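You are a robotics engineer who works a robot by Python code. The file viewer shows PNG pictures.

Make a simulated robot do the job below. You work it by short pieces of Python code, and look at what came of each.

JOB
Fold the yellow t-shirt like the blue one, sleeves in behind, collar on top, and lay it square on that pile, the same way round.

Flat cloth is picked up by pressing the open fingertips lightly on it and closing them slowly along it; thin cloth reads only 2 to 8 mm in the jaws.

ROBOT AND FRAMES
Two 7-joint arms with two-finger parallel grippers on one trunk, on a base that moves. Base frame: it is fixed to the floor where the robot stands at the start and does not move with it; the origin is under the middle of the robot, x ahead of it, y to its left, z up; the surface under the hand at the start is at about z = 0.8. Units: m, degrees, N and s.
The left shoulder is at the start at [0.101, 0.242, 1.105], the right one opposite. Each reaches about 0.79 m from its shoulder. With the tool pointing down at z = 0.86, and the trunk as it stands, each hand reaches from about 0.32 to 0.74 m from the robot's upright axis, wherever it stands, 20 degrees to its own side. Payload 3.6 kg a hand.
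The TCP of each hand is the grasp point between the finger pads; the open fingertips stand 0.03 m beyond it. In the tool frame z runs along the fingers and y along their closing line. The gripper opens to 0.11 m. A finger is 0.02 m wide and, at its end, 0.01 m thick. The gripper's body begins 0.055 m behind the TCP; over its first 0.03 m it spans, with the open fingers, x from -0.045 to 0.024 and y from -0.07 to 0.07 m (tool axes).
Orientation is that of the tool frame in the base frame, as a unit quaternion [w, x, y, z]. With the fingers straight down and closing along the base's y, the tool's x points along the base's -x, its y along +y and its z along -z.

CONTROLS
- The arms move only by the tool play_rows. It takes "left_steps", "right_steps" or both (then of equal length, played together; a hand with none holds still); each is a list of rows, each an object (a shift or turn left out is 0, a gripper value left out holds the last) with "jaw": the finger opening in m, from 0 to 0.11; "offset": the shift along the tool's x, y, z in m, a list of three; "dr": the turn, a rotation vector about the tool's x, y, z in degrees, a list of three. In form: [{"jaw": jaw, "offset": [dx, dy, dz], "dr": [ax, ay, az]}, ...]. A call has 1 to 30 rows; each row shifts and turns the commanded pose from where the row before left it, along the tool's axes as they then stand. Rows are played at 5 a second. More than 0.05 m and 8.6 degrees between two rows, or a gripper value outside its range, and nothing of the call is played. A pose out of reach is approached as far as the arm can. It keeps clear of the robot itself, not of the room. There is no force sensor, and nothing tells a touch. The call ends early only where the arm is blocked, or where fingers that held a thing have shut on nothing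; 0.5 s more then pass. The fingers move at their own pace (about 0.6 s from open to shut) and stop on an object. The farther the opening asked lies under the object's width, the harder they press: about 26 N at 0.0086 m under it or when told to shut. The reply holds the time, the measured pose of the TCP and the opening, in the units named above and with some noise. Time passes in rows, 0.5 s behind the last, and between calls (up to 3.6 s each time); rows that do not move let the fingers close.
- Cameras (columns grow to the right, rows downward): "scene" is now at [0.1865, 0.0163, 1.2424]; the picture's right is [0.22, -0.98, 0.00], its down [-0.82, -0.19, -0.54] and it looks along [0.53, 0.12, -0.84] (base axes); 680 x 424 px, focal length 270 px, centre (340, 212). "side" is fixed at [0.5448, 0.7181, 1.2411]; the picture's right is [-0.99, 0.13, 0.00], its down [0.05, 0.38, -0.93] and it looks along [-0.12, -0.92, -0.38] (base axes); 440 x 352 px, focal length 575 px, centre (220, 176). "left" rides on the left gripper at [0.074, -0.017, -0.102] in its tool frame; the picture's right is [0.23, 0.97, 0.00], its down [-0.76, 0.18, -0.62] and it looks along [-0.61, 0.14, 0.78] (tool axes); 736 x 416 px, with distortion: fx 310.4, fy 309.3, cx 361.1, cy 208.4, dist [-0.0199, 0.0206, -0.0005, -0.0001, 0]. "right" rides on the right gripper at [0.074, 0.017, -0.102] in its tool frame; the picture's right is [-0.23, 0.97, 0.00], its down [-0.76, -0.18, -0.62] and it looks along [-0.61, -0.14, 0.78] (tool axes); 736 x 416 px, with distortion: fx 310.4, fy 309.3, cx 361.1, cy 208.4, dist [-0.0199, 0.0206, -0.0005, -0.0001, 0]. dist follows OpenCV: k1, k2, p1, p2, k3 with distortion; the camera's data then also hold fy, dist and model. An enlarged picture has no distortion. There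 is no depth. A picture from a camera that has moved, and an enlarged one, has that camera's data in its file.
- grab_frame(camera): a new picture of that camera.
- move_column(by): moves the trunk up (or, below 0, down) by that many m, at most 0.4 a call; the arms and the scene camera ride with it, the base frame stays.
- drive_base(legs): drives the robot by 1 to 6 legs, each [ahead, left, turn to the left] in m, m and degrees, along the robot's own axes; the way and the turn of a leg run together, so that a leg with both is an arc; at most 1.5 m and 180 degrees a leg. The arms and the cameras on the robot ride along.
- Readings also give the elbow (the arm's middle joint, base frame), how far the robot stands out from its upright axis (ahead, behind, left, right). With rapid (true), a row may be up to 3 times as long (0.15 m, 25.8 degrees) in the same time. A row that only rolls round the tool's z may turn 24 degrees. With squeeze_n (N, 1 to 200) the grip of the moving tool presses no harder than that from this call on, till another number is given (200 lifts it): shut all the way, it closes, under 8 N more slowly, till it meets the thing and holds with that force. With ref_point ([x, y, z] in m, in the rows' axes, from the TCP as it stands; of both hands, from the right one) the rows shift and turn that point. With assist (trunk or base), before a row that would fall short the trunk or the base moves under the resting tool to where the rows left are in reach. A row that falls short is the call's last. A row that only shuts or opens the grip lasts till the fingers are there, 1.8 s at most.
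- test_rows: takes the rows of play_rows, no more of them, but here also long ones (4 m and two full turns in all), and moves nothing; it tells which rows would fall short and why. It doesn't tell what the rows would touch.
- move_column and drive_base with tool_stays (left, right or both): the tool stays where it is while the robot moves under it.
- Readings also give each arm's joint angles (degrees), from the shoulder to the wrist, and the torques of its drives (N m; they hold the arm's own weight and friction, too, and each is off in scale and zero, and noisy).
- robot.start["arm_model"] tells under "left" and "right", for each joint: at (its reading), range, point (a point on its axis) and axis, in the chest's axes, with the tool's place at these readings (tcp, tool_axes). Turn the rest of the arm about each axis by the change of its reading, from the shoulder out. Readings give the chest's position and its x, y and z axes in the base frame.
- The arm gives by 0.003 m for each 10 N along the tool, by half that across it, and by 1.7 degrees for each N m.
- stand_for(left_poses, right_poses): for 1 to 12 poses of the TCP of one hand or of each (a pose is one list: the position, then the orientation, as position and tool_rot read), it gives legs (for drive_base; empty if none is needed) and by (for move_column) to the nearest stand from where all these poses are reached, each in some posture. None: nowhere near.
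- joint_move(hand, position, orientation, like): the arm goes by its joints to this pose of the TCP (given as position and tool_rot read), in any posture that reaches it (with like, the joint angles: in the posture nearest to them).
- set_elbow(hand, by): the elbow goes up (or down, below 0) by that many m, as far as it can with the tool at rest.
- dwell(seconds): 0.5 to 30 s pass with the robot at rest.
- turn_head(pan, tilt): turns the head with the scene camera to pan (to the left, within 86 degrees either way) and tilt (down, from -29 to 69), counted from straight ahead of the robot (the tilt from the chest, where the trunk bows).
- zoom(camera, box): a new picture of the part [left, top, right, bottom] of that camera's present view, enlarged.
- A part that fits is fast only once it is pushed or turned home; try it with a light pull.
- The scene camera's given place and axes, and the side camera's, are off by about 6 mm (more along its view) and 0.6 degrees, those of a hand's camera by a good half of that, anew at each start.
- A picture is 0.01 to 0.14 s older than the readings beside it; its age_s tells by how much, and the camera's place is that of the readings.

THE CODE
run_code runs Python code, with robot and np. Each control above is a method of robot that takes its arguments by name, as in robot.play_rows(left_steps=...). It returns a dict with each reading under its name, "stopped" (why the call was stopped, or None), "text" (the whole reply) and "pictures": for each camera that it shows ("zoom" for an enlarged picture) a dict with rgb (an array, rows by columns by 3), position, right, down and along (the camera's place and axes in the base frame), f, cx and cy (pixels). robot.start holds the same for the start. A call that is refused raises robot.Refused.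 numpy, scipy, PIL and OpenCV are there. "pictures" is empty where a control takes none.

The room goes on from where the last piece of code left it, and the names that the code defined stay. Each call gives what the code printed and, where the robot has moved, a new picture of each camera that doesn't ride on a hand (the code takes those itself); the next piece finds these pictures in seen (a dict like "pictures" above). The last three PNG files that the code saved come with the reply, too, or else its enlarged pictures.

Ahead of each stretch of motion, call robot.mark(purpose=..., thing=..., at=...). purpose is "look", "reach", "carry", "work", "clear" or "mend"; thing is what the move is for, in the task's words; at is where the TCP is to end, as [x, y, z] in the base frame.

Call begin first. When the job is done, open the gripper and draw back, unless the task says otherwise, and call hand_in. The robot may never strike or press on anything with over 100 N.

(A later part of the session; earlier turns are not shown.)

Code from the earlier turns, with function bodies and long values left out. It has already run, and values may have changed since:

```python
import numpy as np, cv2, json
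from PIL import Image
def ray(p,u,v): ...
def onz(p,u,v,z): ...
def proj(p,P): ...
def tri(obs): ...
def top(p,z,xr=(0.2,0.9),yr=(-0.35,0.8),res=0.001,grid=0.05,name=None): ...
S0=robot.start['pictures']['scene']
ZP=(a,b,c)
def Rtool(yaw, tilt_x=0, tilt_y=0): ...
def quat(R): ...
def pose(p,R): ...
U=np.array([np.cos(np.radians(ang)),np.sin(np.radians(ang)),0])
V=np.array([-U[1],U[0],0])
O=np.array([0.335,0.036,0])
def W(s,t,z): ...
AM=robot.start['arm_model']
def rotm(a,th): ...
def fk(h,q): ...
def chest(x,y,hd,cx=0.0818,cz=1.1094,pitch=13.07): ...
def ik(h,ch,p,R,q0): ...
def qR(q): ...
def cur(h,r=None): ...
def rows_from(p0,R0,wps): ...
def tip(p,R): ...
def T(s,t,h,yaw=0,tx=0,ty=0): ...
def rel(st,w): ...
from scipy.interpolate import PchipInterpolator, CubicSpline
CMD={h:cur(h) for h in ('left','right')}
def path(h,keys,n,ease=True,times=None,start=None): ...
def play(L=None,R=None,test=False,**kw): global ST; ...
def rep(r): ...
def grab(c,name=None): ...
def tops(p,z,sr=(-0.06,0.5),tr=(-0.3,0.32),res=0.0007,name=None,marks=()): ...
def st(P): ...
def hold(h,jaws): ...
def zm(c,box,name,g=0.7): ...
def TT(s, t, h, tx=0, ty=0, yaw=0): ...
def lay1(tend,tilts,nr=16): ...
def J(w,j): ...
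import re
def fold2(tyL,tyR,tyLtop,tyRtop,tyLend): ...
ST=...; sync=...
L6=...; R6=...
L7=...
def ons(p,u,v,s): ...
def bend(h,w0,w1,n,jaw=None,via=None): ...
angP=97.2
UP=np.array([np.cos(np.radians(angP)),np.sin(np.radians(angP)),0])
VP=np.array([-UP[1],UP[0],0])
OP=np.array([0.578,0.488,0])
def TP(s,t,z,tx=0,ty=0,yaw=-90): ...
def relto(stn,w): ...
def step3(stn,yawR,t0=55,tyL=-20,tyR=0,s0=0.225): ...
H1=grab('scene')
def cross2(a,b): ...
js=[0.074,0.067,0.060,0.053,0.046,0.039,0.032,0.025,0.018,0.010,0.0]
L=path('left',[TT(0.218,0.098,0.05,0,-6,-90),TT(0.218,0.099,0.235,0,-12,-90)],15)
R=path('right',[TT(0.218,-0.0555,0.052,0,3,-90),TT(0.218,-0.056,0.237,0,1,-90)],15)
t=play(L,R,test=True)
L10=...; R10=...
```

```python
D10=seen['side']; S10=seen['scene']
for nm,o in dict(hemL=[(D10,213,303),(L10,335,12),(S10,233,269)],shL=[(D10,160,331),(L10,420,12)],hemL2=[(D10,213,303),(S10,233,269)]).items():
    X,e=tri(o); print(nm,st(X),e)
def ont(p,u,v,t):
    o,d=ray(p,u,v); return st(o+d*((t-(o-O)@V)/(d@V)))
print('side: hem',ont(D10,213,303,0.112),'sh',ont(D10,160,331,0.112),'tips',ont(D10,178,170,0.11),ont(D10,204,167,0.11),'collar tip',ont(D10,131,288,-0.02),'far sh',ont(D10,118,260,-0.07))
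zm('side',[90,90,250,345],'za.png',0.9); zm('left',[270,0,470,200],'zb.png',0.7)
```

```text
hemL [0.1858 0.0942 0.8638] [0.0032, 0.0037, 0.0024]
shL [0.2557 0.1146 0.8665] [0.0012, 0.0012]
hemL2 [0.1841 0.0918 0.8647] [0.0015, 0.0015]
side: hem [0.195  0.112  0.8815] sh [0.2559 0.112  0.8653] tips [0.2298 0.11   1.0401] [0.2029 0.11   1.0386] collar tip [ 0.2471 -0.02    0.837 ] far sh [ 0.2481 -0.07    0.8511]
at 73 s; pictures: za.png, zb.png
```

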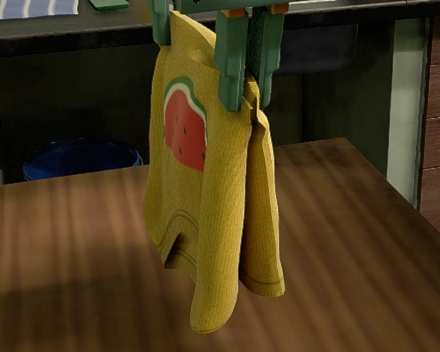

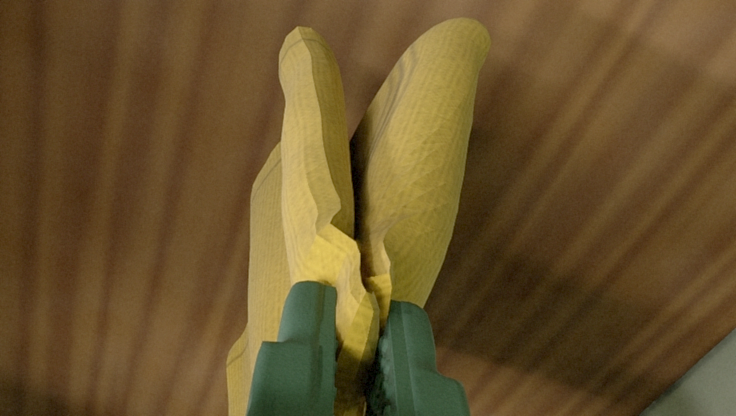

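```python
E=[onz(R10,92,0,0.8),onz(R10,218,244,0.8),onz(R6,0,55,0.8),onz(R6,270,22,0.8),onz(L10,104,0,0.8),onz(L10,150,192,0.8),onz(S0,543,322,0.8),onz(S0,0,308,0.8)]
nT=np.array([np.cos(np.radians(12)),np.sin(np.radians(12)),0])
for e in E: print(e.round(3),round(e@nT,4))
Zs=zm('side',[340,160,440,352],'za.png',0.6)
b=np.array([0.045,0.0424,0])
for uv in [(388,200),(389,250),(396,280),(408,302),(396,318),(398,340)]:
    o,d=ray(D10,*uv); n=np.array([-d[1],d[0],0]); n/=np.linalg.norm(n); lam=((b-o)[:2]@d[:2])/(d[:2]@d[:2]); print(uv,'support %.3f'%((o-b)@n),'dir %.0f'%(np.degrees(np.arctan2(n[1],n[0]))+7.7),'z %.3f'%(o+lam*d)[2])
def laypath():
    return [(0.235,1.02,50),(0.235,0.995,50),(0.19,0.98,48),(0.13,0.935,44),(0.075,0.885,41),(0.035,0.853,40),(0.022,0.845,40),(-0.02,0.88,38)]
for stn in [(0.04,0.2,45),(0.03,0.21,45),(0.03,0.21,48),(0.02,0.21,47)]:
    A=[relto(stn,TP(s,0.0775,z,-tx,-7)) for s,z,tx in laypath()]; B=[relto(stn,TP(s,-0.0775,z,-tx,2)) for s,z,tx in laypath()]
    r=robot.test_rows(left_steps=rows_from(*CMD['left'],A),right_steps=rows_from(*CMD['right'],B))
    print(stn,round(0.277-np.array([*stn[:2],0])@nT,3),re.sub(r'degrees;[^)]*\)',')',r['text']))
```

```text
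[0.288 0.075 0.8  ] 0.2973
[ 0.347 -0.258  0.8  ] 0.2856
[ 0.329 -0.19   0.8  ] 0.2821
[0.275 0.063 0.8  ] 0.2823
[0.284 0.049 0.8  ] 0.288
[ 0.34  -0.258  0.8  ] 0.2792
[ 0.337 -0.271  0.8  ] 0.2734
[0.168 0.565 0.8  ] 0.2821
(388, 200) support 0.163 dir -18 z 0.880
(389, 250) support 0.153 dir -18 z 0.795
(396, 280) support 0.137 dir -19 z 0.742
(408, 302) support 0.114 dir -21 z 0.704
(396, 318) support 0.129 dir -20 z 0.671
(398, 340) support 0.121 dir -21 z 0.628
(0.04, 0.2, 45) 0.196 left hand would fall short: row 6, 7, 8 (row 6: joint 2 at its end (1 is at the shoulder); short by 0.016 m and 0.0 )
(0.03, 0.21, 45) 0.204 left hand would fall short: row 6, 7, 8 (row 6: joint 2 at its end (1 is at the shoulder); short by 0.047 m and 0.0 )
(0.03, 0.21, 48) 0.204 left hand would fall short: row 5, 6, 7, 8 (row 5: joint 2 at its end (1 is at the shoulder); short by 0.054 m and 3.0 )
(0.02, 0.21, 47) 0.214 left hand would fall short: row 5, 6, 7, 8 (row 5: joint 2 at its end (1 is at the shoulder); short by 0.064 m and 3.0 )
at 73 s; pictures: scene, side, za.png
```

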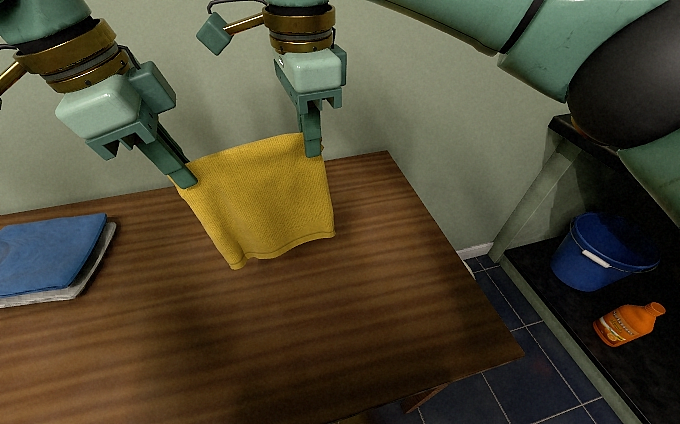

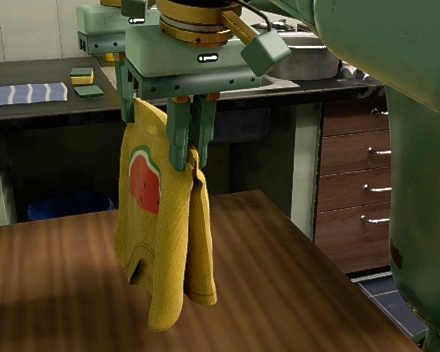

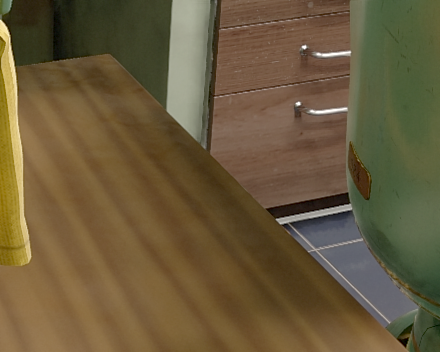

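```python
def laypath(t0=52,t1=36):
    return [(0.23,1.02,t0),(0.23,0.995,t0),(0.19,0.98,t0-3),(0.13,0.935,t0-8),(0.075,0.885,t1+3),(0.035,0.853,t1),(0.022,0.845,t1),(-0.005,0.87,t1-4)]
for stn in [(0.04,0.2,43),(0.04,0.2,41),(0.04,0.2,39),(0.045,0.19,42),(0.04,0.21,40),(0.045,0.2,37)]:
    A=[relto(stn,TP(s,0.0775,z,-tx,-8)) for s,z,tx in laypath()]; B=[relto(stn,TP(s,-0.0775,z,-tx,1)) for s,z,tx in laypath()]
    r=robot.test_rows(left_steps=rows_from(*CMD['left'],A),right_steps=rows_from(*CMD['right'],B))
    print(stn,re.sub(r'degrees;[^)]*\)',')',r['text']))
def segd(a0,a1,b0,b1):
    u=np.linspace(0,1,25)[:,None]; A=a0+u*(a1-a0); B=b0+u*(b1-b0); return np.linalg.norm(A[:,None]-B[None],axis=-1).min()
stn=(0.04,0.2,41); ch=chest(*stn,cx=0.080,cz=1.11)
q={h:np.array(ST[h+'_joint angles']) for h in CMD}
for s,z,tx in laypath():
    out={}
    for h,t_,ty in (('left',0.0775,-8),('right',-0.0775,1)):
        w=TP(s,t_,z,-tx,ty); q[h],e,pts=ik(h,ch,w[0],w[1],q[h]); out[h]=(pts,w,e)
    (pl,wl,el),(pr,wr,er)=out['left'],out['right']
    camR=wr[0]+wr[1]@np.array([0.08,0.017,-0.11])
    print(s,'err %.1f %.1f'%(el,er),'elbL',pl[3].round(2),'elbR',pr[3].round(2),'wrR',pr[5].round(2),'forearms %.3f'%segd(pl[3],pl[5],pr[3],pr[5]),'camR to left hand axis %.3f'%segd(camR,camR,wl[0],pl[5]),'camR-forearm %.3f'%segd(camR,camR,pl[3],pl[5]),q['left'].round(),q['right'].round())
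```

```text
(0.04, 0.2, 43) every row is in reach
(0.04, 0.2, 41) right hand would fall short: row 1, 2 (row 1: the arm is stretched; short by 0.013 m and 2.0 )
(0.04, 0.2, 39) right hand would fall short: row 1, 2 (row 1: the arm is stretched; short by 0.028 m and 6.0 )
(0.045, 0.19, 42) right hand would fall short: row 1, 2 (row 1: the arm is stretched; short by 0.014 m and 3.0 )
(0.04, 0.21, 40) right hand would fall short: row 1, 2 (row 1: the arm is stretched; short by 0.009 m and 2.0 )
(0.045, 0.2, 37) right hand would fall short: row 1, 2 (row 1: the arm is stretched; short by 0.034 m and 8.0 )
0.23 err 0.0 7.8 elbL [0.2  0.61 1.22] elbR [0.47 0.33 1.13] wrR [0.64 0.56 1.16] forearms 0.123 camR to left hand axis 0.090 camR-forearm 0.124 [ 127.   -2. -118.   68.  115. -118.   74.] [ 106.   -6.  -68.   11.  -93.   68. -156.]
0.23 err 0.0 6.3 elbL [0.2  0.61 1.21] elbR [0.47 0.33 1.12] wrR [0.64 0.56 1.13] forearms 0.123 camR to left hand axis 0.090 camR-forearm 0.124 [ 124.   -2. -119.   69.  113. -116.   76.] [ 104.   -6.  -67.   11.  -92.   66. -157.]
0.19 err 0.0 12.4 elbL [0.21 0.6  1.2 ] elbR [0.46 0.33 1.13] wrR [0.66 0.54 1.13] forearms 0.110 camR to left hand axis 0.090 camR-forearm 0.125 [ 124.   -6. -118.   70.  117. -117.   79.] [ 105.   -7.  -68.    3.  -93.   74. -166.]
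0.13 err 0.0 39.2 elbL [0.23 0.57 1.18] elbR [0.48 0.32 1.11] wrR [0.69 0.51 1.1 ] forearms 0.101 camR to left hand axis 0.091 camR-forearm 0.127 [ 121.  -11. -118.   69.  119. -115.   84.] [ 102.   -3.  -76.    3.  -90.   80. -171.]
0.075 err 0.0 0.0 elbL [0.25 0.55 1.16] elbR [0.57 0.17 1.05] wrR [0.66 0.44 1.06] forearms 0.162 camR to left hand axis 0.093 camR-forearm 0.128 [ 115.  -16. -117.   67.  118. -111.   87.] [  91.   30.  -77.   67. -104.   66. -133.]
0.035 err 0.0 0.0 elbL [0.26 0.53 1.13] elbR [0.58 0.14 1.04] wrR [0.67 0.41 1.03] forearms 0.163 camR to left hand axis 0.093 camR-forearm 0.128 [ 111.  -21. -117.   63.  117. -109.   88.] [  88.   35.  -78.   72. -105.   66. -133.]
0.022 err 0.0 0.0 elbL [0.26 0.52 1.12] elbR [0.58 0.12 1.04] wrR [0.67 0.4  1.02] forearms 0.163 camR to left hand axis 0.093 camR-forearm 0.128 [ 107.  -22. -114.   62.  114. -113.   90.] [  87.   38.  -78.   74. -105.   65. -133.]
-0.005 err 0.0 0.0 elbL [0.26 0.52 1.12] elbR [0.58 0.11 1.06] wrR [0.67 0.38 1.06] forearms 0.165 camR to left hand axis 0.094 camR-forearm 0.129 [ 108.  -22. -107.   62.  116. -118.   92.] [  92.   41.  -80.   78. -106.   72. -132.]
at 73 s; pictures: scene, side
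```

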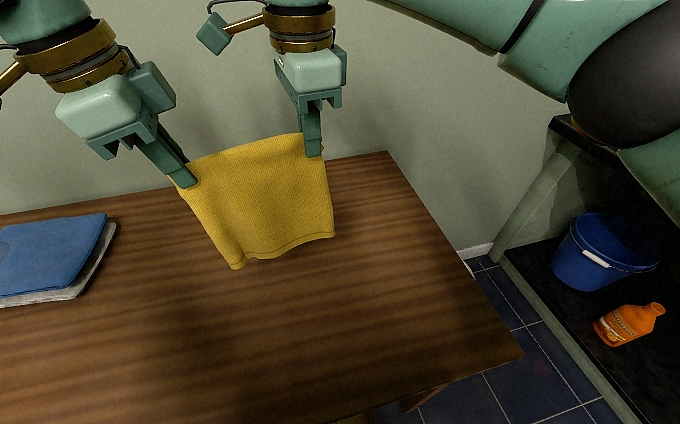

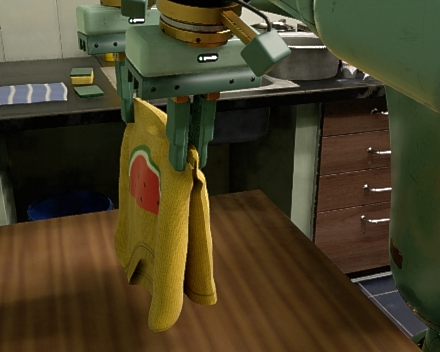

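```python
robot.mark(purpose='carry',thing='yellow t-shirt, to the pile',at=list(TP(0.215,0.0775,1.02,-50,-12)[0]))
r=robot.drive_base(legs=[[0.046,0.160,51.0]]); ST=r; print(r['text']); sync(r)
L11=grab('left','left.png'); R11=grab('right','right.png')
```

```text
time_s: 76.1
left_position: [0.2064, 0.6645, 1.0661]
left_tool_rot: [0.103, 0.174, 0.979, -0.019]
left_gripper_width: 0.0089
left_joint angles: [130.3, 59.0, -93.1, 119.6, 147.0, -107.3, 32.9]
left_joint torques: [11.51, -2.53, 4.7, -3.66, -0.05, 0.1, -0.09]
left_elbow: [-0.106, 0.743, 1.1888]
right_position: [0.3564, 0.6096, 1.0675]
right_tool_rot: [-0.01, 0.176, 0.984, 0.001]
right_gripper_width: 0.0074
right_joint angles: [117.5, -6.0, -80.5, 63.6, -125.7, 128.7, -90.3]
right_joint torques: [14.19, 2.76, 5.68, 0.91, -0.19, -0.2, 0.01]
right_elbow: [0.453, 0.344, 1.187]
trunk travel left (down, up): [-0.223, 0.54]
robot x, y, heading: [0.0365, 0.2014, 43.4]
stands out: [0.58, 0.28, 0.56, 0.3]
chest position: [0.1004, 0.2577, 1.1093]
chest axes: [[0.7061, 0.6711, -0.2261], [-0.6888, 0.7249, 0.0005], [0.1642, 0.1554, 0.9741]]
head pan, tilt: [4.1, 47.9]
at 77 s; pictures: scene, side, left.png, right.png
```

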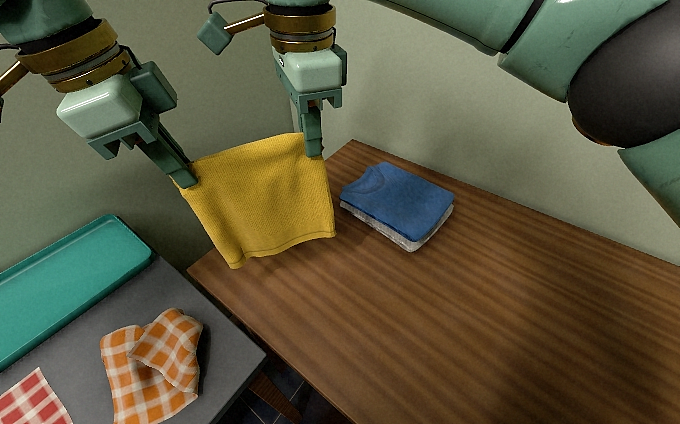

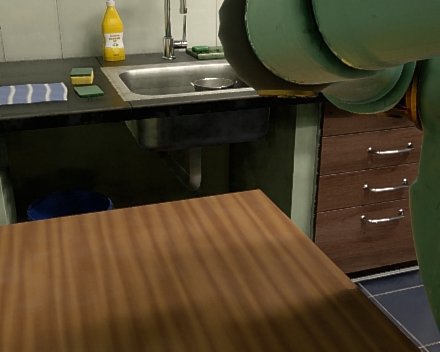

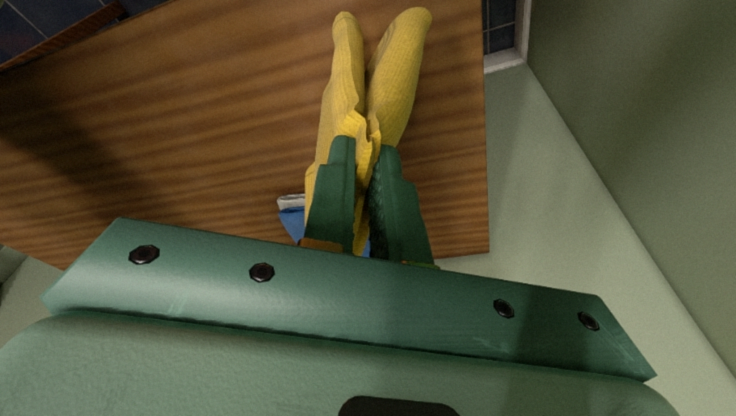

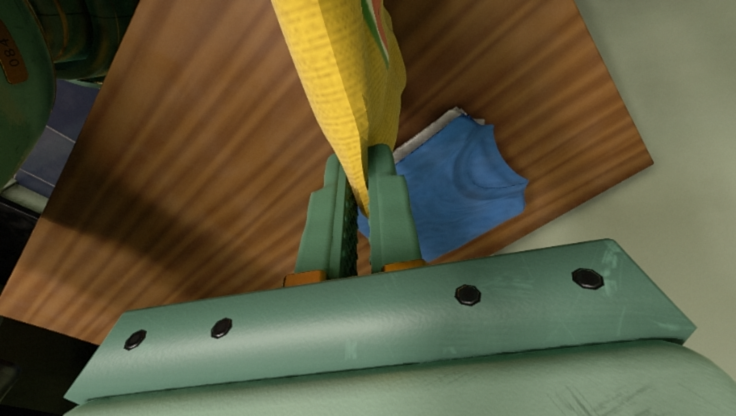

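```python
def topp(p,z,sr=(-0.06,0.27),tr=(-0.14,0.14),res=0.0005,name=None,marks=()):
    global O,U,V
    sv=(O,U,V); O,U,V=OP,UP,VP
    try: return tops(p,z,sr,tr,res,name,marks)
    finally: O,U,V=sv
def sp(P): d=np.array(P)-OP; return np.array([d@UP,d@VP,P[2]]).round(4)
ZR11=robot.zoom(camera='right',box=[330,90,560,280])['pictures']['zoom']; ZS11=robot.zoom(camera='scene',box=[320,145,470,265])['pictures']['zoom']
Image.fromarray(np.hstack([topp(p,0.83,res=0.0006) for p in (ZR11,ZS11,ZP[2])])).save('t1.png'); Image.fromarray(ZS11['rgb']).save('za.png')
for nm,o in dict(tipfar=[(R11,527,181),(ZP[2],760/1.5,488/1.5)],tipnear=[(R11,493,125),(ZP[2],955/1.5,280/1.5)],shfar=[(R11,524,211),(L6,682,220)]).items():
    X,e=tri(o); print(nm,sp(X),e)
```

```text
tipfar [ 0.2167 -0.047   0.8256] [0.0014, 0.0014]
tipnear [0.2178 0.0526 0.8252] [0.002, 0.002]
shfar [ 0.1934 -0.0871  0.8298] [0.0002, 0.0002]
at 77 s; pictures: t1.png, za.png
```

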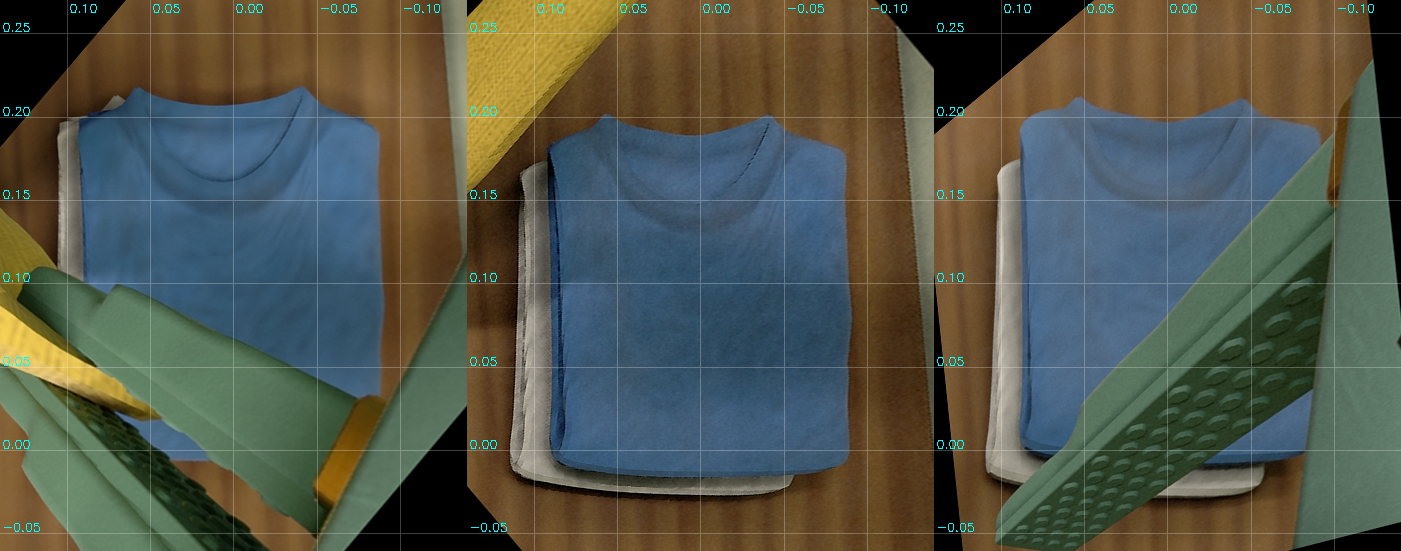

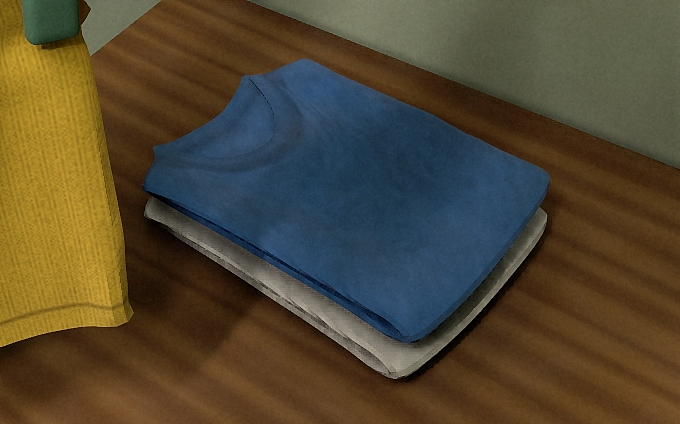

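```python
def ref(h): p,Rm=CMD[h]; return p+0.02*Rm[:,2]
c0=(ref('left')+ref('right'))/2; dv=ref('left')-ref('right'); half=np.linalg.norm(dv[:2])/2; a0=np.degrees(np.arctan2(dv[1],dv[0]))-90
print(c0,half,a0,dv[2])
def bar(c,a,txL,txR,tyL,tyR):
    v=np.array([-np.sin(np.radians(a)),np.cos(np.radians(a)),0]); out=[]
    for sg,tx,ty,dz in ((1,txL,tyL,-0.001),(-1,txR,tyR,0.001)):
        R=Rtool(a-90,-tx,ty); out.append([np.array(c)+sg*half*v+np.array([0,0,dz])-0.02*R[:,2],R,None])
    return out
def PC(s,z,t=0.002): return OP+s*UP+t*VP+np.array([0,0,z+0.01])
def barpath(keys,n,times=None,ease=True):
    K=np.array([np.r_[k[0],k[1:]] for k in keys])
    if times is None:
        d=np.r_[0,np.cumsum(np.linalg.norm(np.diff(K[:,:3],axis=0),axis=1)+1e-3)]; ts=d/d[-1]
    else: ts=np.array(times)
    u=np.arange(1,n+1)/n
    if ease: u=np.clip(0.3*u+0.7*(0.5-0.5*np.cos(np.pi*u)),0,1)
    f=PchipInterpolator(ts,K); B=[bar(f(x)[:3],*f(x)[3:]) for x in u]
    return [b[0] for b in B],[b[1] for b in B]
k0=(c0,a0,0,0,-12,1)
k1=(np.array([0.43,0.69,1.045]),84,30,34,-13,1)
k2=(PC(0.215,1.015),angP,52,58,-14,0)
L,R=barpath([k0,k1,k2],16)
t=play(L,R,test=True)
ch=(np.array(ST['chest position']),np.array(ST['chest axes']).T)
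q={h:np.array(ST[h+'_joint angles']) for h in CMD}
shR=ch[1]@np.array(AM['right']['point'][1])+ch[0]
for i,(wl,wr) in enumerate(zip(L,R)):
    q['left'],el,pl=ik('left',ch,wl[0],wl[1],q['left']); q['right'],er,pr=ik('right',ch,wr[0],wr[1],q['right'])
    camR=wr[0]+wr[1]@np.array([0.08,0.017,-0.11])
    if i%3==0: print(i,'err %.1f %.1f'%(el,er),'elbR',pr[3].round(2),'reach %.3f'%np.linalg.norm(pr[5]-shR),'forearms %.3f'%segd(pl[3],pl[5],pr[3],pr[5]),'straight %.3f'%segd(pl[3],pl[5],shR,pr[5]),'cam %.3f'%segd(camR,camR,wl[0],pl[5]),q['left'].round(),q['right'].round())
```

```text
[0.28315782 0.63637423 1.04572149] 0.07758152783755648 69.89783693171461 -0.0009651053090760087
left_steps max step 0.023 5.6
right_steps max step 0.025 5.6
every row is in reach
0 err 0.0 0.0 elbR [0.46 0.34 1.18] reach 0.540 forearms 0.203 straight 0.203 cam 0.105 [ 130.   58.  -93.  120.  145. -107.   34.] [ 117.   -5.  -80.   64. -126.  127.  -91.]
3 err 0.0 0.0 elbR [0.48 0.33 1.17] reach 0.536 forearms 0.203 straight 0.203 cam 0.105 [ 130.   52.  -94.  118.  134. -104.   40.] [ 115.   -1.  -78.   66. -130.  118.  -92.]
6 err 0.0 0.0 elbR [0.51 0.31 1.15] reach 0.530 forearms 0.202 straight 0.200 cam 0.104 [ 130.   40.  -98.  113.  120. -104.   54.] [ 109.    5.  -73.   68. -133.  103.  -96.]
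9 err 0.0 0.0 elbR [0.53 0.28 1.11] reach 0.533 forearms 0.197 straight 0.184 cam 0.101 [ 131.   23. -105.  102.  112. -108.   69.] [ 101.   12.  -65.   67. -132.   85. -105.]
12 err 0.0 0.0 elbR [0.54 0.27 1.07] reach 0.554 forearms 0.187 straight 0.156 cam 0.097 [ 129.    6. -112.   85.  111. -113.   79.] [  94.   13.  -57.   58. -123.   71. -123.]
15 err 0.0 0.0 elbR [0.53 0.28 1.06] reach 0.573 forearms 0.168 straight 0.138 cam 0.094 [ 126.   -5. -115.   71.  111. -117.   81.] [  92.   11.  -51.   47. -115.   66. -139.]
at 77 s; pictures: scene, side
```

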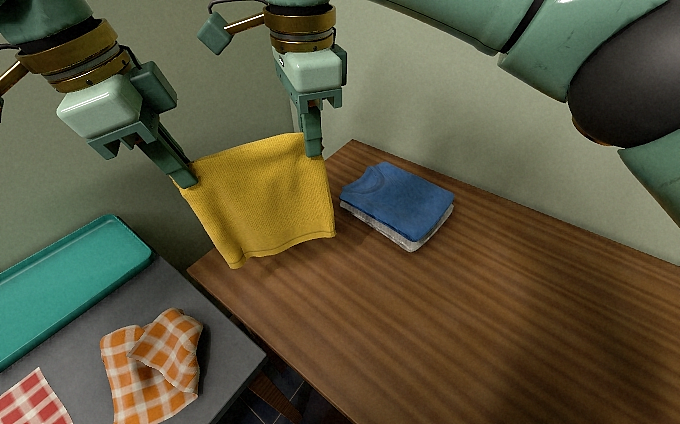

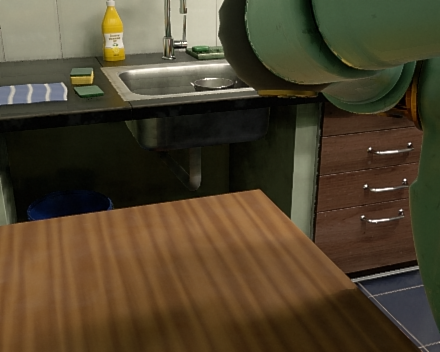

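```python
robot.mark(purpose='carry',thing='yellow t-shirt, over the collar end of the pile',at=list(L[-1][0]))
r=play(L,R); print(r['left_elbow'],r['right_elbow']); L12=grab('left','left.png'); R12=grab('right','right.png'); Z12=zm('scene',[270,60,490,260],'za.png',0.7)
```

```text
t 80.9 stopped None
left [0.4703 0.6756 1.0368] err mm [-0.8  0.3  0.9] deg [-0.3 -0.  -0.1] jaw 0.0085 
   q [126.4, -4.4, -115.4, 71.7, 111.5, -116.5, 80.8] tq [17.26, 3.0, 3.85, -4.6, -0.61, -0.56, -0.16]
right [0.6275 0.6942 1.0375] err mm [-0.7  0.2  0.9] deg [ 0.1 -0.  -0.3] jaw 0.0074 
   q [92.5, 12.1, -52.7, 48.3, -113.3, 64.7, -137.8] tq [18.79, 0.32, 4.35, 5.11, 0.09, -0.64, 0.09]
chest [0.0999, 0.2582, 1.1096] [0.0365, 0.2015, 43.4]
[0.1911, 0.6082, 1.216] [0.533, 0.277, 1.066]
at 82 s; pictures: scene, side, left.png, right.png, za.png
```

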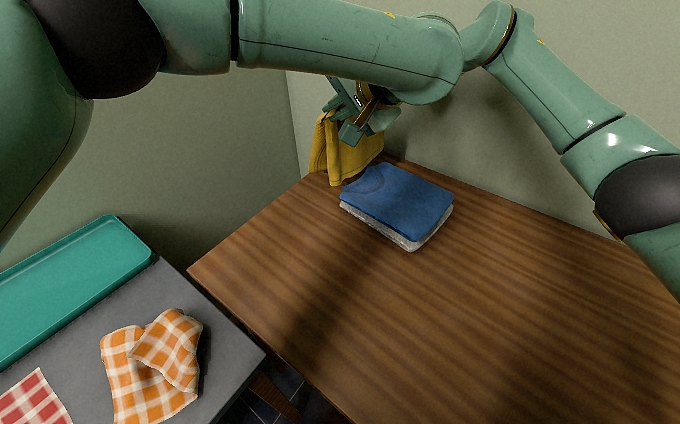

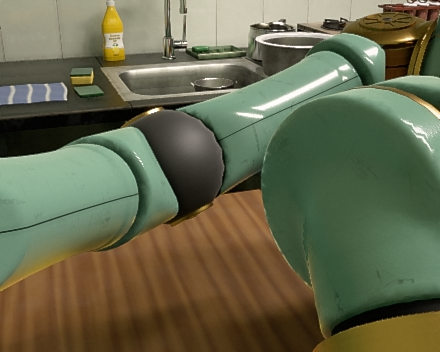

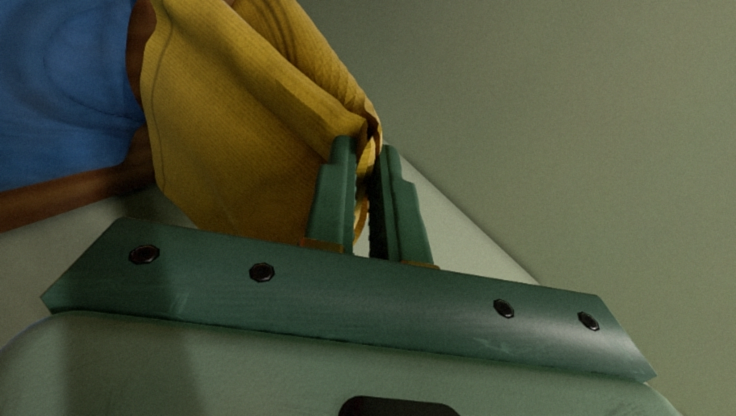

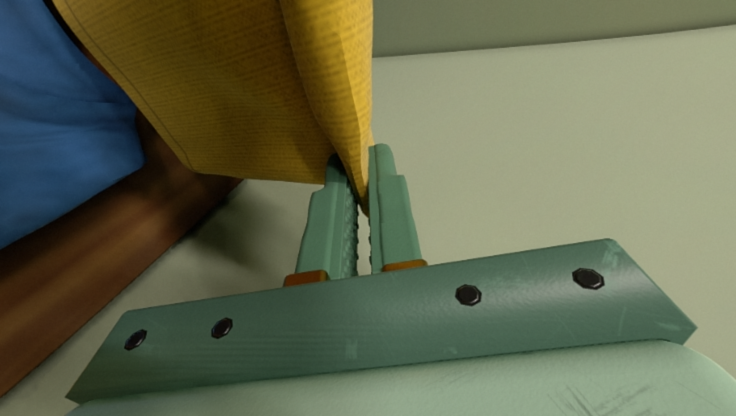

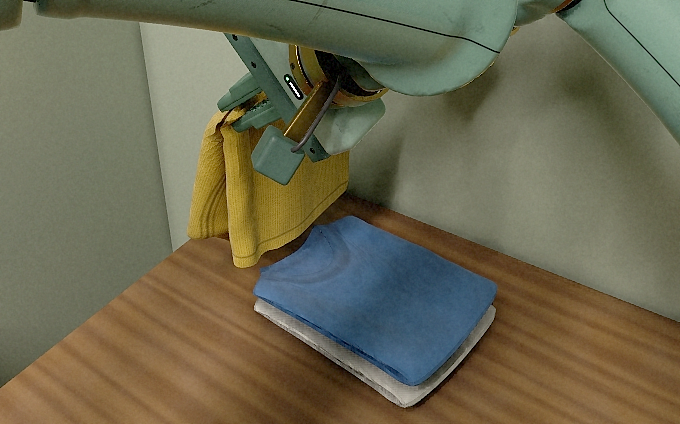

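```python
X,e=tri([(R12,189,170),(L12,156,183)]); print('hem far corner',sp(X),e)
X,e=tri([(R12,189,170),(Z12,347,188)]); print('hem far corner',sp(X),e)
def onpt(p,u,v,t):
    o,d=ray(p,u,v); return sp(o+d*((t-(o-OP)@VP)/(d@VP)))
print('near hem',[onpt(Z12,237,266,t) for t in (0.075,0.09)],'near sh',[onpt(Z12,190,237,t) for t in (0.095,)])
print('near tips',onpt(Z12,228,118,0.09),sp(CMD['left'][0]+0.03*CMD['left'][1][:,2]))
zm('left',[100,0,420,240],'za.png',0.7); zm('scene',[295,100,395,200],'zb.png',0.6)
```

```text
hem far corner [ 0.2084 -0.0958  0.8564] [0.0035, 0.0035]
hem far corner [ 0.2058 -0.0997  0.8525] [0.0079, 0.0079]
near hem [array([0.2188, 0.075 , 0.8355]), array([0.2049, 0.09  , 0.8542])] near sh [array([0.2673, 0.095 , 0.8625])]
near tips [0.2097 0.09   1.0165] [0.2229 0.0781 1.018 ]
at 82 s; pictures: za.png, zb.png
```

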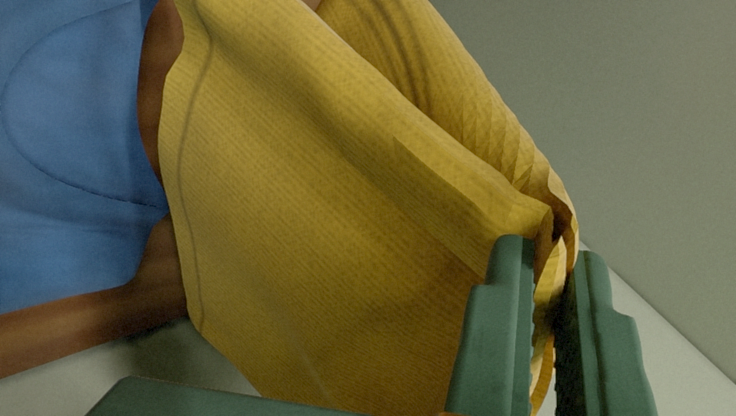

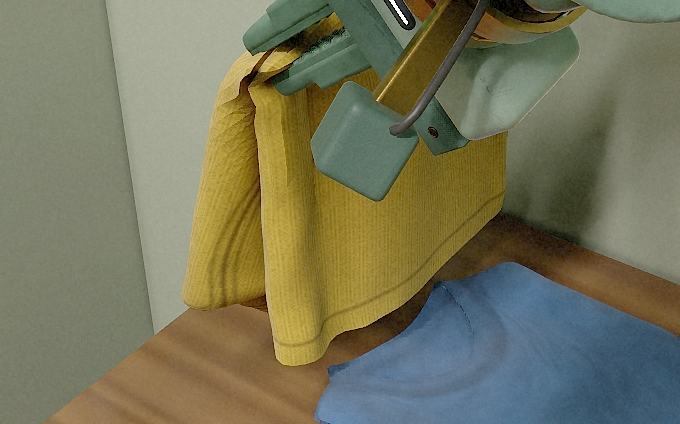

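```python
K=[(PC(0.215,1.015),angP,52,58,-14,0),(PC(0.229,0.996),angP,53,58,-14,0),(PC(0.226,0.982),angP,53,58,-14,0),(PC(0.175,0.977),angP,52,56,-13,0),(PC(0.125,0.952),angP,49,52,-12,1)]
L,R=barpath(K,14)
K2=[K[-1],(PC(0.08,0.908),angP,44,47,-11,2),(PC(0.042,0.866),angP,39,42,-11,3),(PC(0.020,0.845),angP,37,40,-11,3)]
Lb,Rb=barpath(K2,11)
t=play(L+Lb,R+Rb,test=True)
if 'every row' in t:
    robot.mark(purpose='carry',thing='yellow t-shirt, lay it on the pile',at=list(Lb[-1][0]))
    r=play(L,R); print(r['left_elbow'],r['right_elbow']); L13=grab('left','left.png'); R13=grab('right','right.png'); Z13=zm('scene',[290,100,470,260],'za.png',0.7)
```

```text
left_steps max step 0.019 1.7
right_steps max step 0.019 1.8
every row is in reach
t 84.9 stopped None
left [0.4827 0.5873 0.9748] err mm [0.1 0.6 1. ] deg [0.1 0.1 0.3] jaw 0.0085 
   q [122.0, -15.9, -117.0, 68.9, 117.7, -118.4, 90.0] tq [16.24, 3.5, 3.56, -4.31, -0.5, -0.58, -0.16]
right [0.6401 0.6062 0.9764] err mm [0.6 0.3 1.1] deg [-0.3  0.1 -0. ] jaw 0.0074 
   q [82.9, 28.1, -53.8, 70.1, -115.6, 69.5, -132.7] tq [16.86, 1.15, 5.91, 3.98, 0.13, -0.54, -0.02]
chest [0.1003, 0.2581, 1.109] [0.0365, 0.2015, 43.4]
[0.227, 0.5601, 1.1879] [0.566, 0.194, 1.022]
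at 85 s; pictures: scene, side, left.png, right.png, za.png
```

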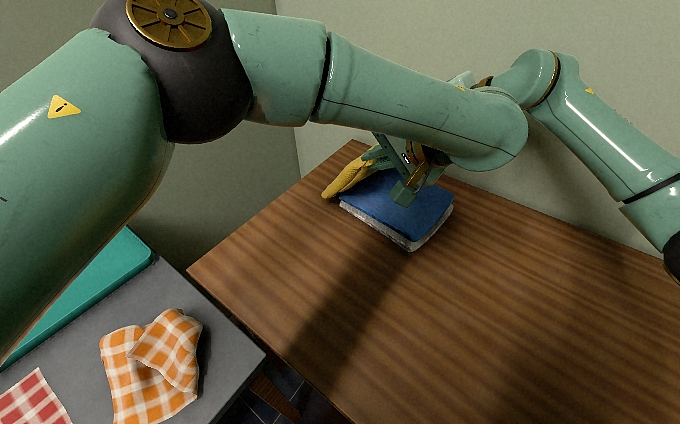

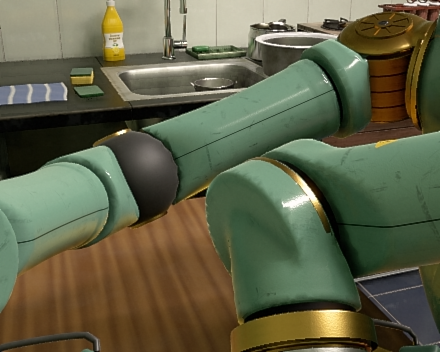

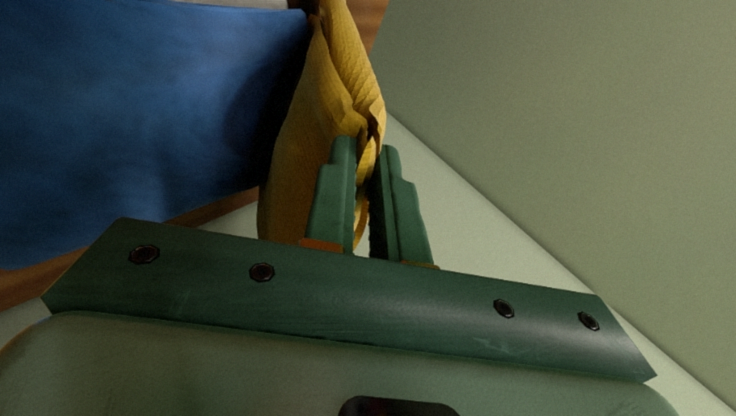

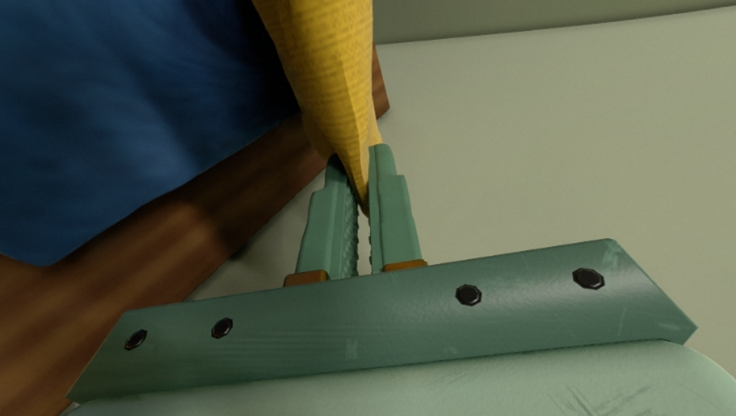

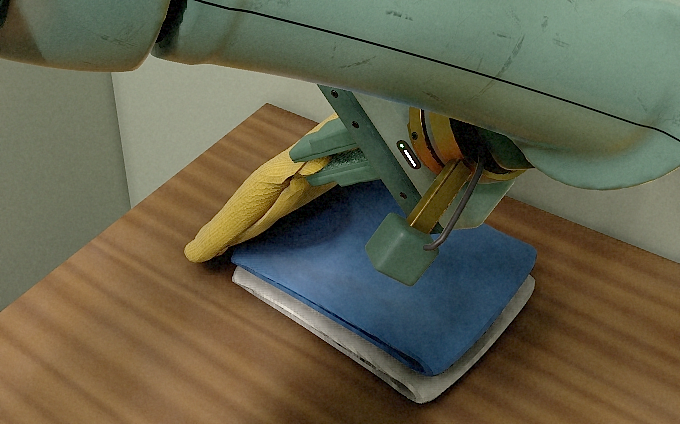

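```python
t=play(Lb,Rb,test=True)
if 'every row' in t:
    r=play(Lb,Rb); print(r['left_elbow'],r['right_elbow']); L14=grab('left','left.png'); R14=grab('right','right.png'); Z14=zm('scene',[310,140,470,260],'za.png',0.7)
```

```text
left_steps max step 0.019 1.7
right_steps max step 0.019 1.8
every row is in reach
t 87.9 stopped None
left [0.4944 0.4872 0.8734] err mm [-0.6  1.7  3.7] deg [0.6 0.  0.1] jaw 0.0089 
   q [103.2, -23.7, -108.7, 61.5, 107.9, -119.0, 94.5] tq [10.69, -1.42, 3.74, -0.18, 0.32, 0.77, -0.1]
right [0.6519 0.5054 0.8742] err mm [-1.   0.7  2.9] deg [ 0.1 -0.1 -0.2] jaw 0.0078 
   q [73.2, 41.5, -57.6, 80.5, -114.8, 71.7, -134.8] tq [12.44, 3.43, 4.47, 3.08, -0.13, 0.12, 0.01]
chest [0.0993, 0.2575, 1.1104] [0.0365, 0.2015, 43.5]
[0.25, 0.526, 1.0981] [0.5732, 0.114, 0.9959]
at 88 s; pictures: scene, side, left.png, right.png, za.png
```

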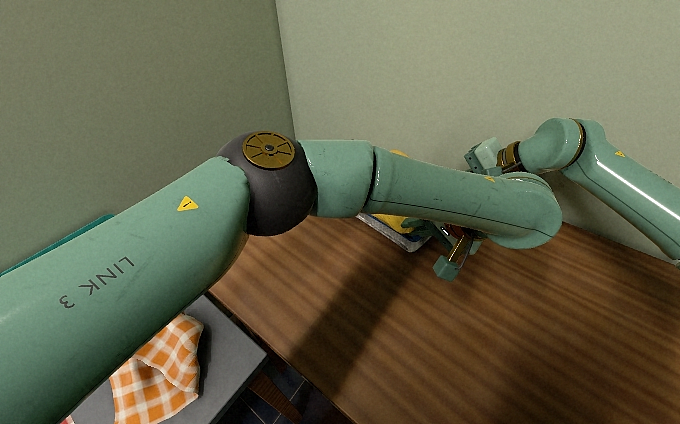

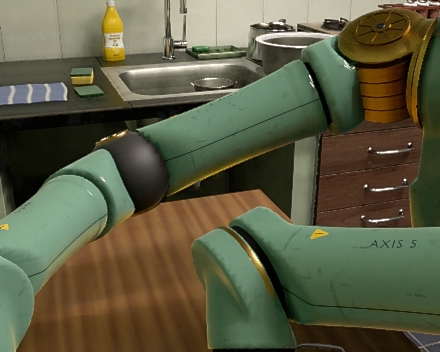

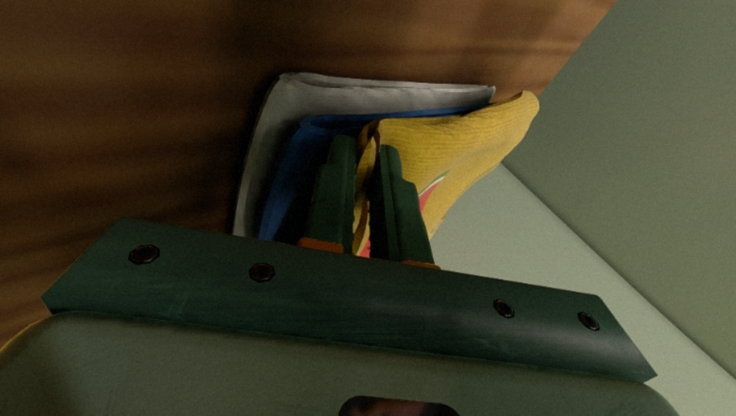

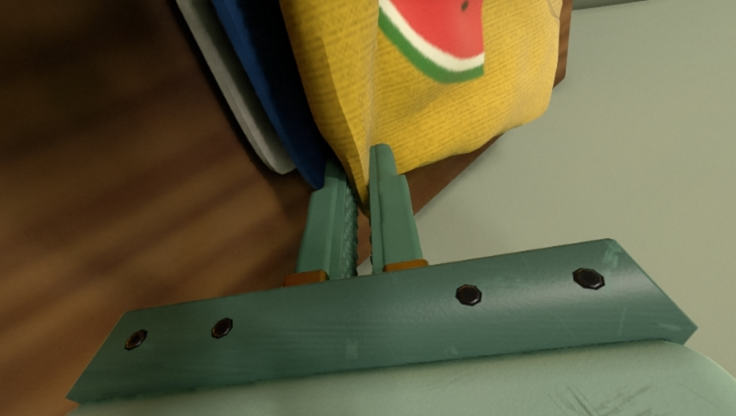

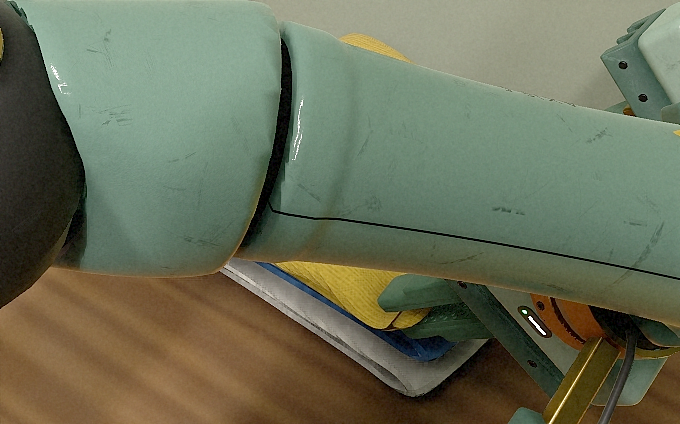

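```python
ZL=zm('left',[260,40,560,250],'za.png',0.6); ZR=zm('right',[250,0,600,230],'zb.png',0.7)
def onps(p,u,v,s):
    o,d=ray(p,u,v); return sp(o+d*((s-(o-OP)@UP)/(d@UP)))
print('near shoulder',[onps(L14,530,92,s) for s in (0.19,0.20,0.21,0.22)])
print('far shoulder',[onps(R14,550,118,s) for s in (0.17,0.19,0.21)])
X,e=tri([(R14,545,120),(Z14,355,35)]); print(sp(X),e)
print('melon corner R',[onps(R14,484,74,s) for s in (0.09,0.10,0.11)])
print('near fold corner',[onpt(L14,378,120,t) for t in (0.085,0.095)],[onps(L14,378,120,s) for s in (0.025,0.03,0.035)], 'blue near corner',sp(onz(L14,303,120,0.825)),sp(onz(L14,488,106,0.825)))
Image.fromarray(np.hstack([topp(p,0.85,res=0.0006) for p in (L14,R14,Z14)])).save('t1.png')
```

```text
near shoulder [array([0.19  , 0.1045, 0.8374]), array([0.2   , 0.102 , 0.8339]), array([0.21  , 0.0995, 0.8303]), array([0.22  , 0.097 , 0.8268])]
far shoulder [array([ 0.17  , -0.1144,  0.8729]), array([ 0.19  , -0.1245,  0.8642]), array([ 0.21  , -0.1345,  0.8556])]
[ 0.1713 -0.113   0.8631] [0.0072, 0.0072]
melon corner R [array([ 0.09  , -0.0557,  0.8762]), array([ 0.1   , -0.0593,  0.8696]), array([ 0.11 , -0.063,  0.863])]
near fold corner [array([0.0507, 0.085 , 0.8299]), array([0.0367, 0.095 , 0.8417])] [array([0.025 , 0.1033, 0.8515]), array([0.03  , 0.0998, 0.8473]), array([0.035 , 0.0962, 0.8431])] blue near corner [0.0073 0.0851 0.825 ] [0.1702 0.0845 0.825 ]
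at 88 s; pictures: za.png, zb.png, t1.png
```

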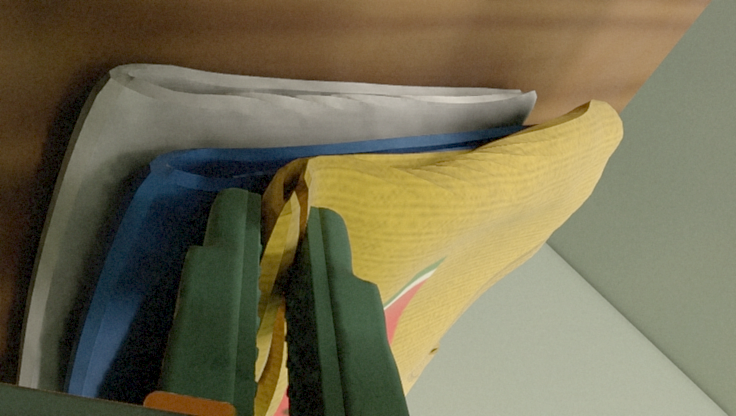

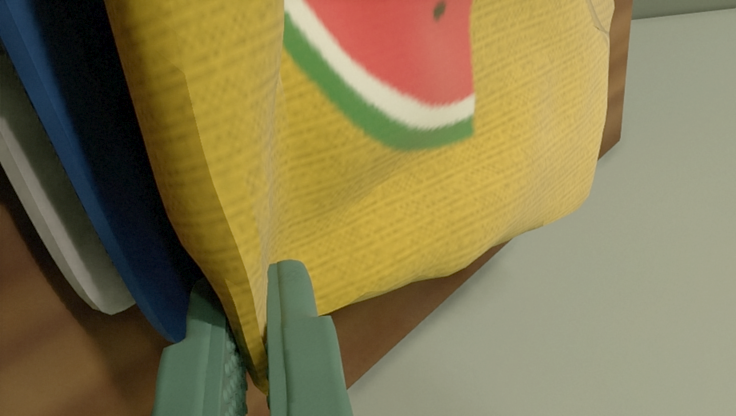

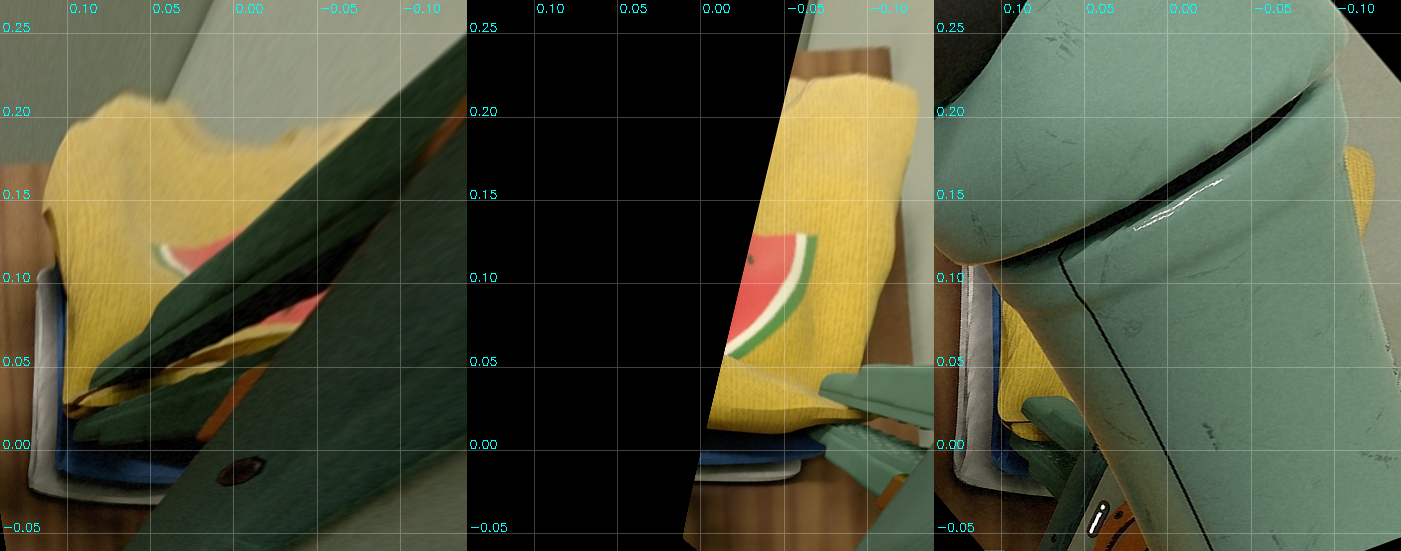

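```python
K3=[(PC(0.023,0.851),angP,37,40,-11,3),(PC(0.028,0.856),angP,37,40,-11,3),(PC(0.032,0.861),angP,37,40,-11,3)]
B=[bar(*k) for k in K3]; js=[0.018,0.032,0.045]
L=[J(b[0],j) for b,j in zip(B,js)]; R=[J(b[1],j) for b,j in zip(B,js)]
L2_,R2_=barpath([K3[-1],(PC(0.012,0.878),angP,32,36,-11,3),(PC(-0.008,0.91),angP,22,28,-11,3)],6,ease=False)
L+=L2_; R+=R2_
L+=path('left',[TP(0.0,0.11,0.955,-10,-10),TP(0.05,0.19,1.0,0,-10,-100)],9,start=L[-1][:2]); R+=path('right',[TP(-0.035,-0.07,0.955,-18,2),TP(-0.09,-0.04,1.0,-8,0,-100)],9,start=R[-1][:2])
t=play(L,R,test=True)
if 'every row' in t:
    robot.mark(purpose='clear',thing='yellow t-shirt, let go on the pile',at=list(L[-1][0]))
    r=play(L,R); L15=grab('left','left.png'); R15=grab('right','right.png'); Z15=zm('scene',[310,130,480,260],'za.png',0.8)
```

```text
left_steps max step 0.024 4.3
right_steps max step 0.018 3.6
every row is in reach
t 92.1 stopped None
left [0.3795 0.5138 1.0307] err mm [-0.3 -0.2  1. ] deg [0.  0.1 0. ] jaw 0.0451 
   q [111.2, 15.5, -78.5, 102.8, 132.5, -115.4, 80.3] tq [15.41, 0.66, 5.12, -1.57, -0.05, 0.03, -0.13]
right [0.6294 0.4013 1.0307] err mm [0.6 0.4 0.9] deg [-0.1  0.1  0.2] jaw 0.0448 
   q [109.1, 47.8, -78.1, 91.8, -127.2, 121.8, -130.7] tq [14.11, -0.21, 6.88, 1.41, -0.15, -0.04, 0.05]
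chest [0.1003, 0.2577, 1.1105] [0.0365, 0.2015, 43.4]
at 92 s; pictures: scene, side, left.png, right.png, za.png
```

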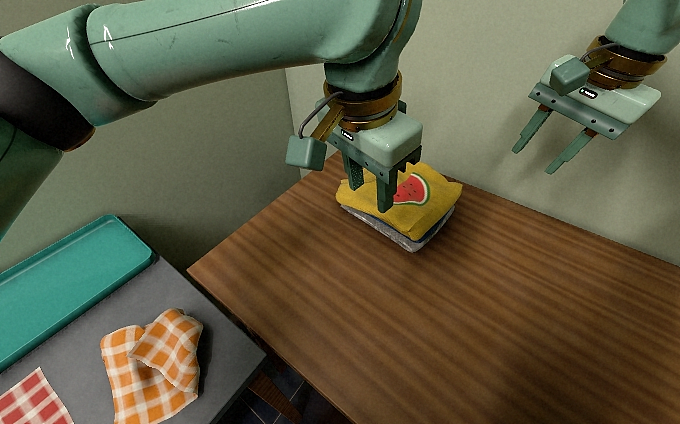

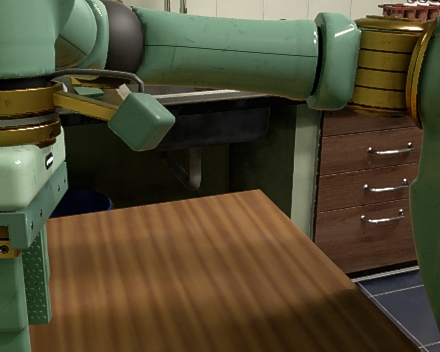

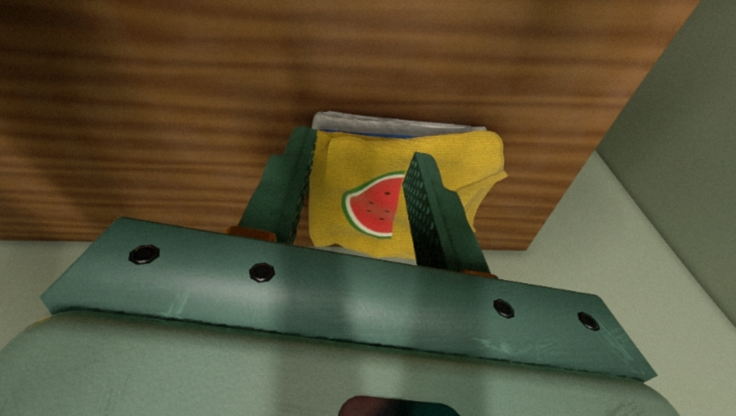

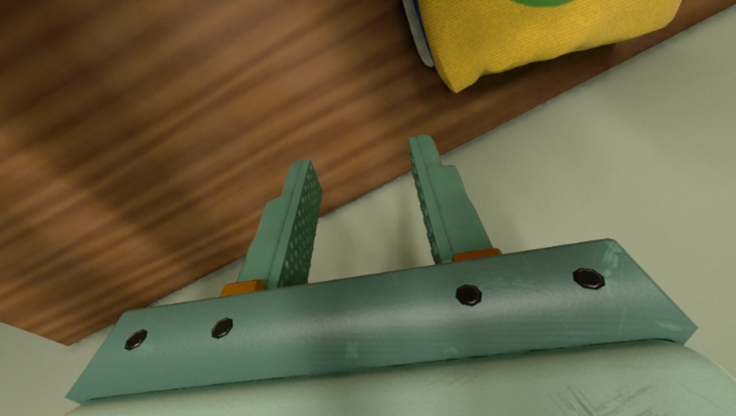

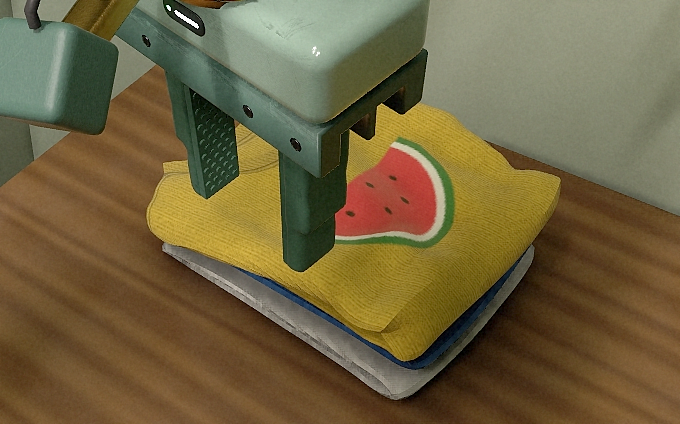

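```python
ZL15=zm('left',[290,95,530,275],'za.png',0.8); ZR15=zm('right',[385,0,700,130],'zb.png',0.8); ZS15=zm('scene',[345,165,470,255],'zc.png',0.8)
```

```text
at 92 s; pictures: za.png, zb.png, zc.png
```

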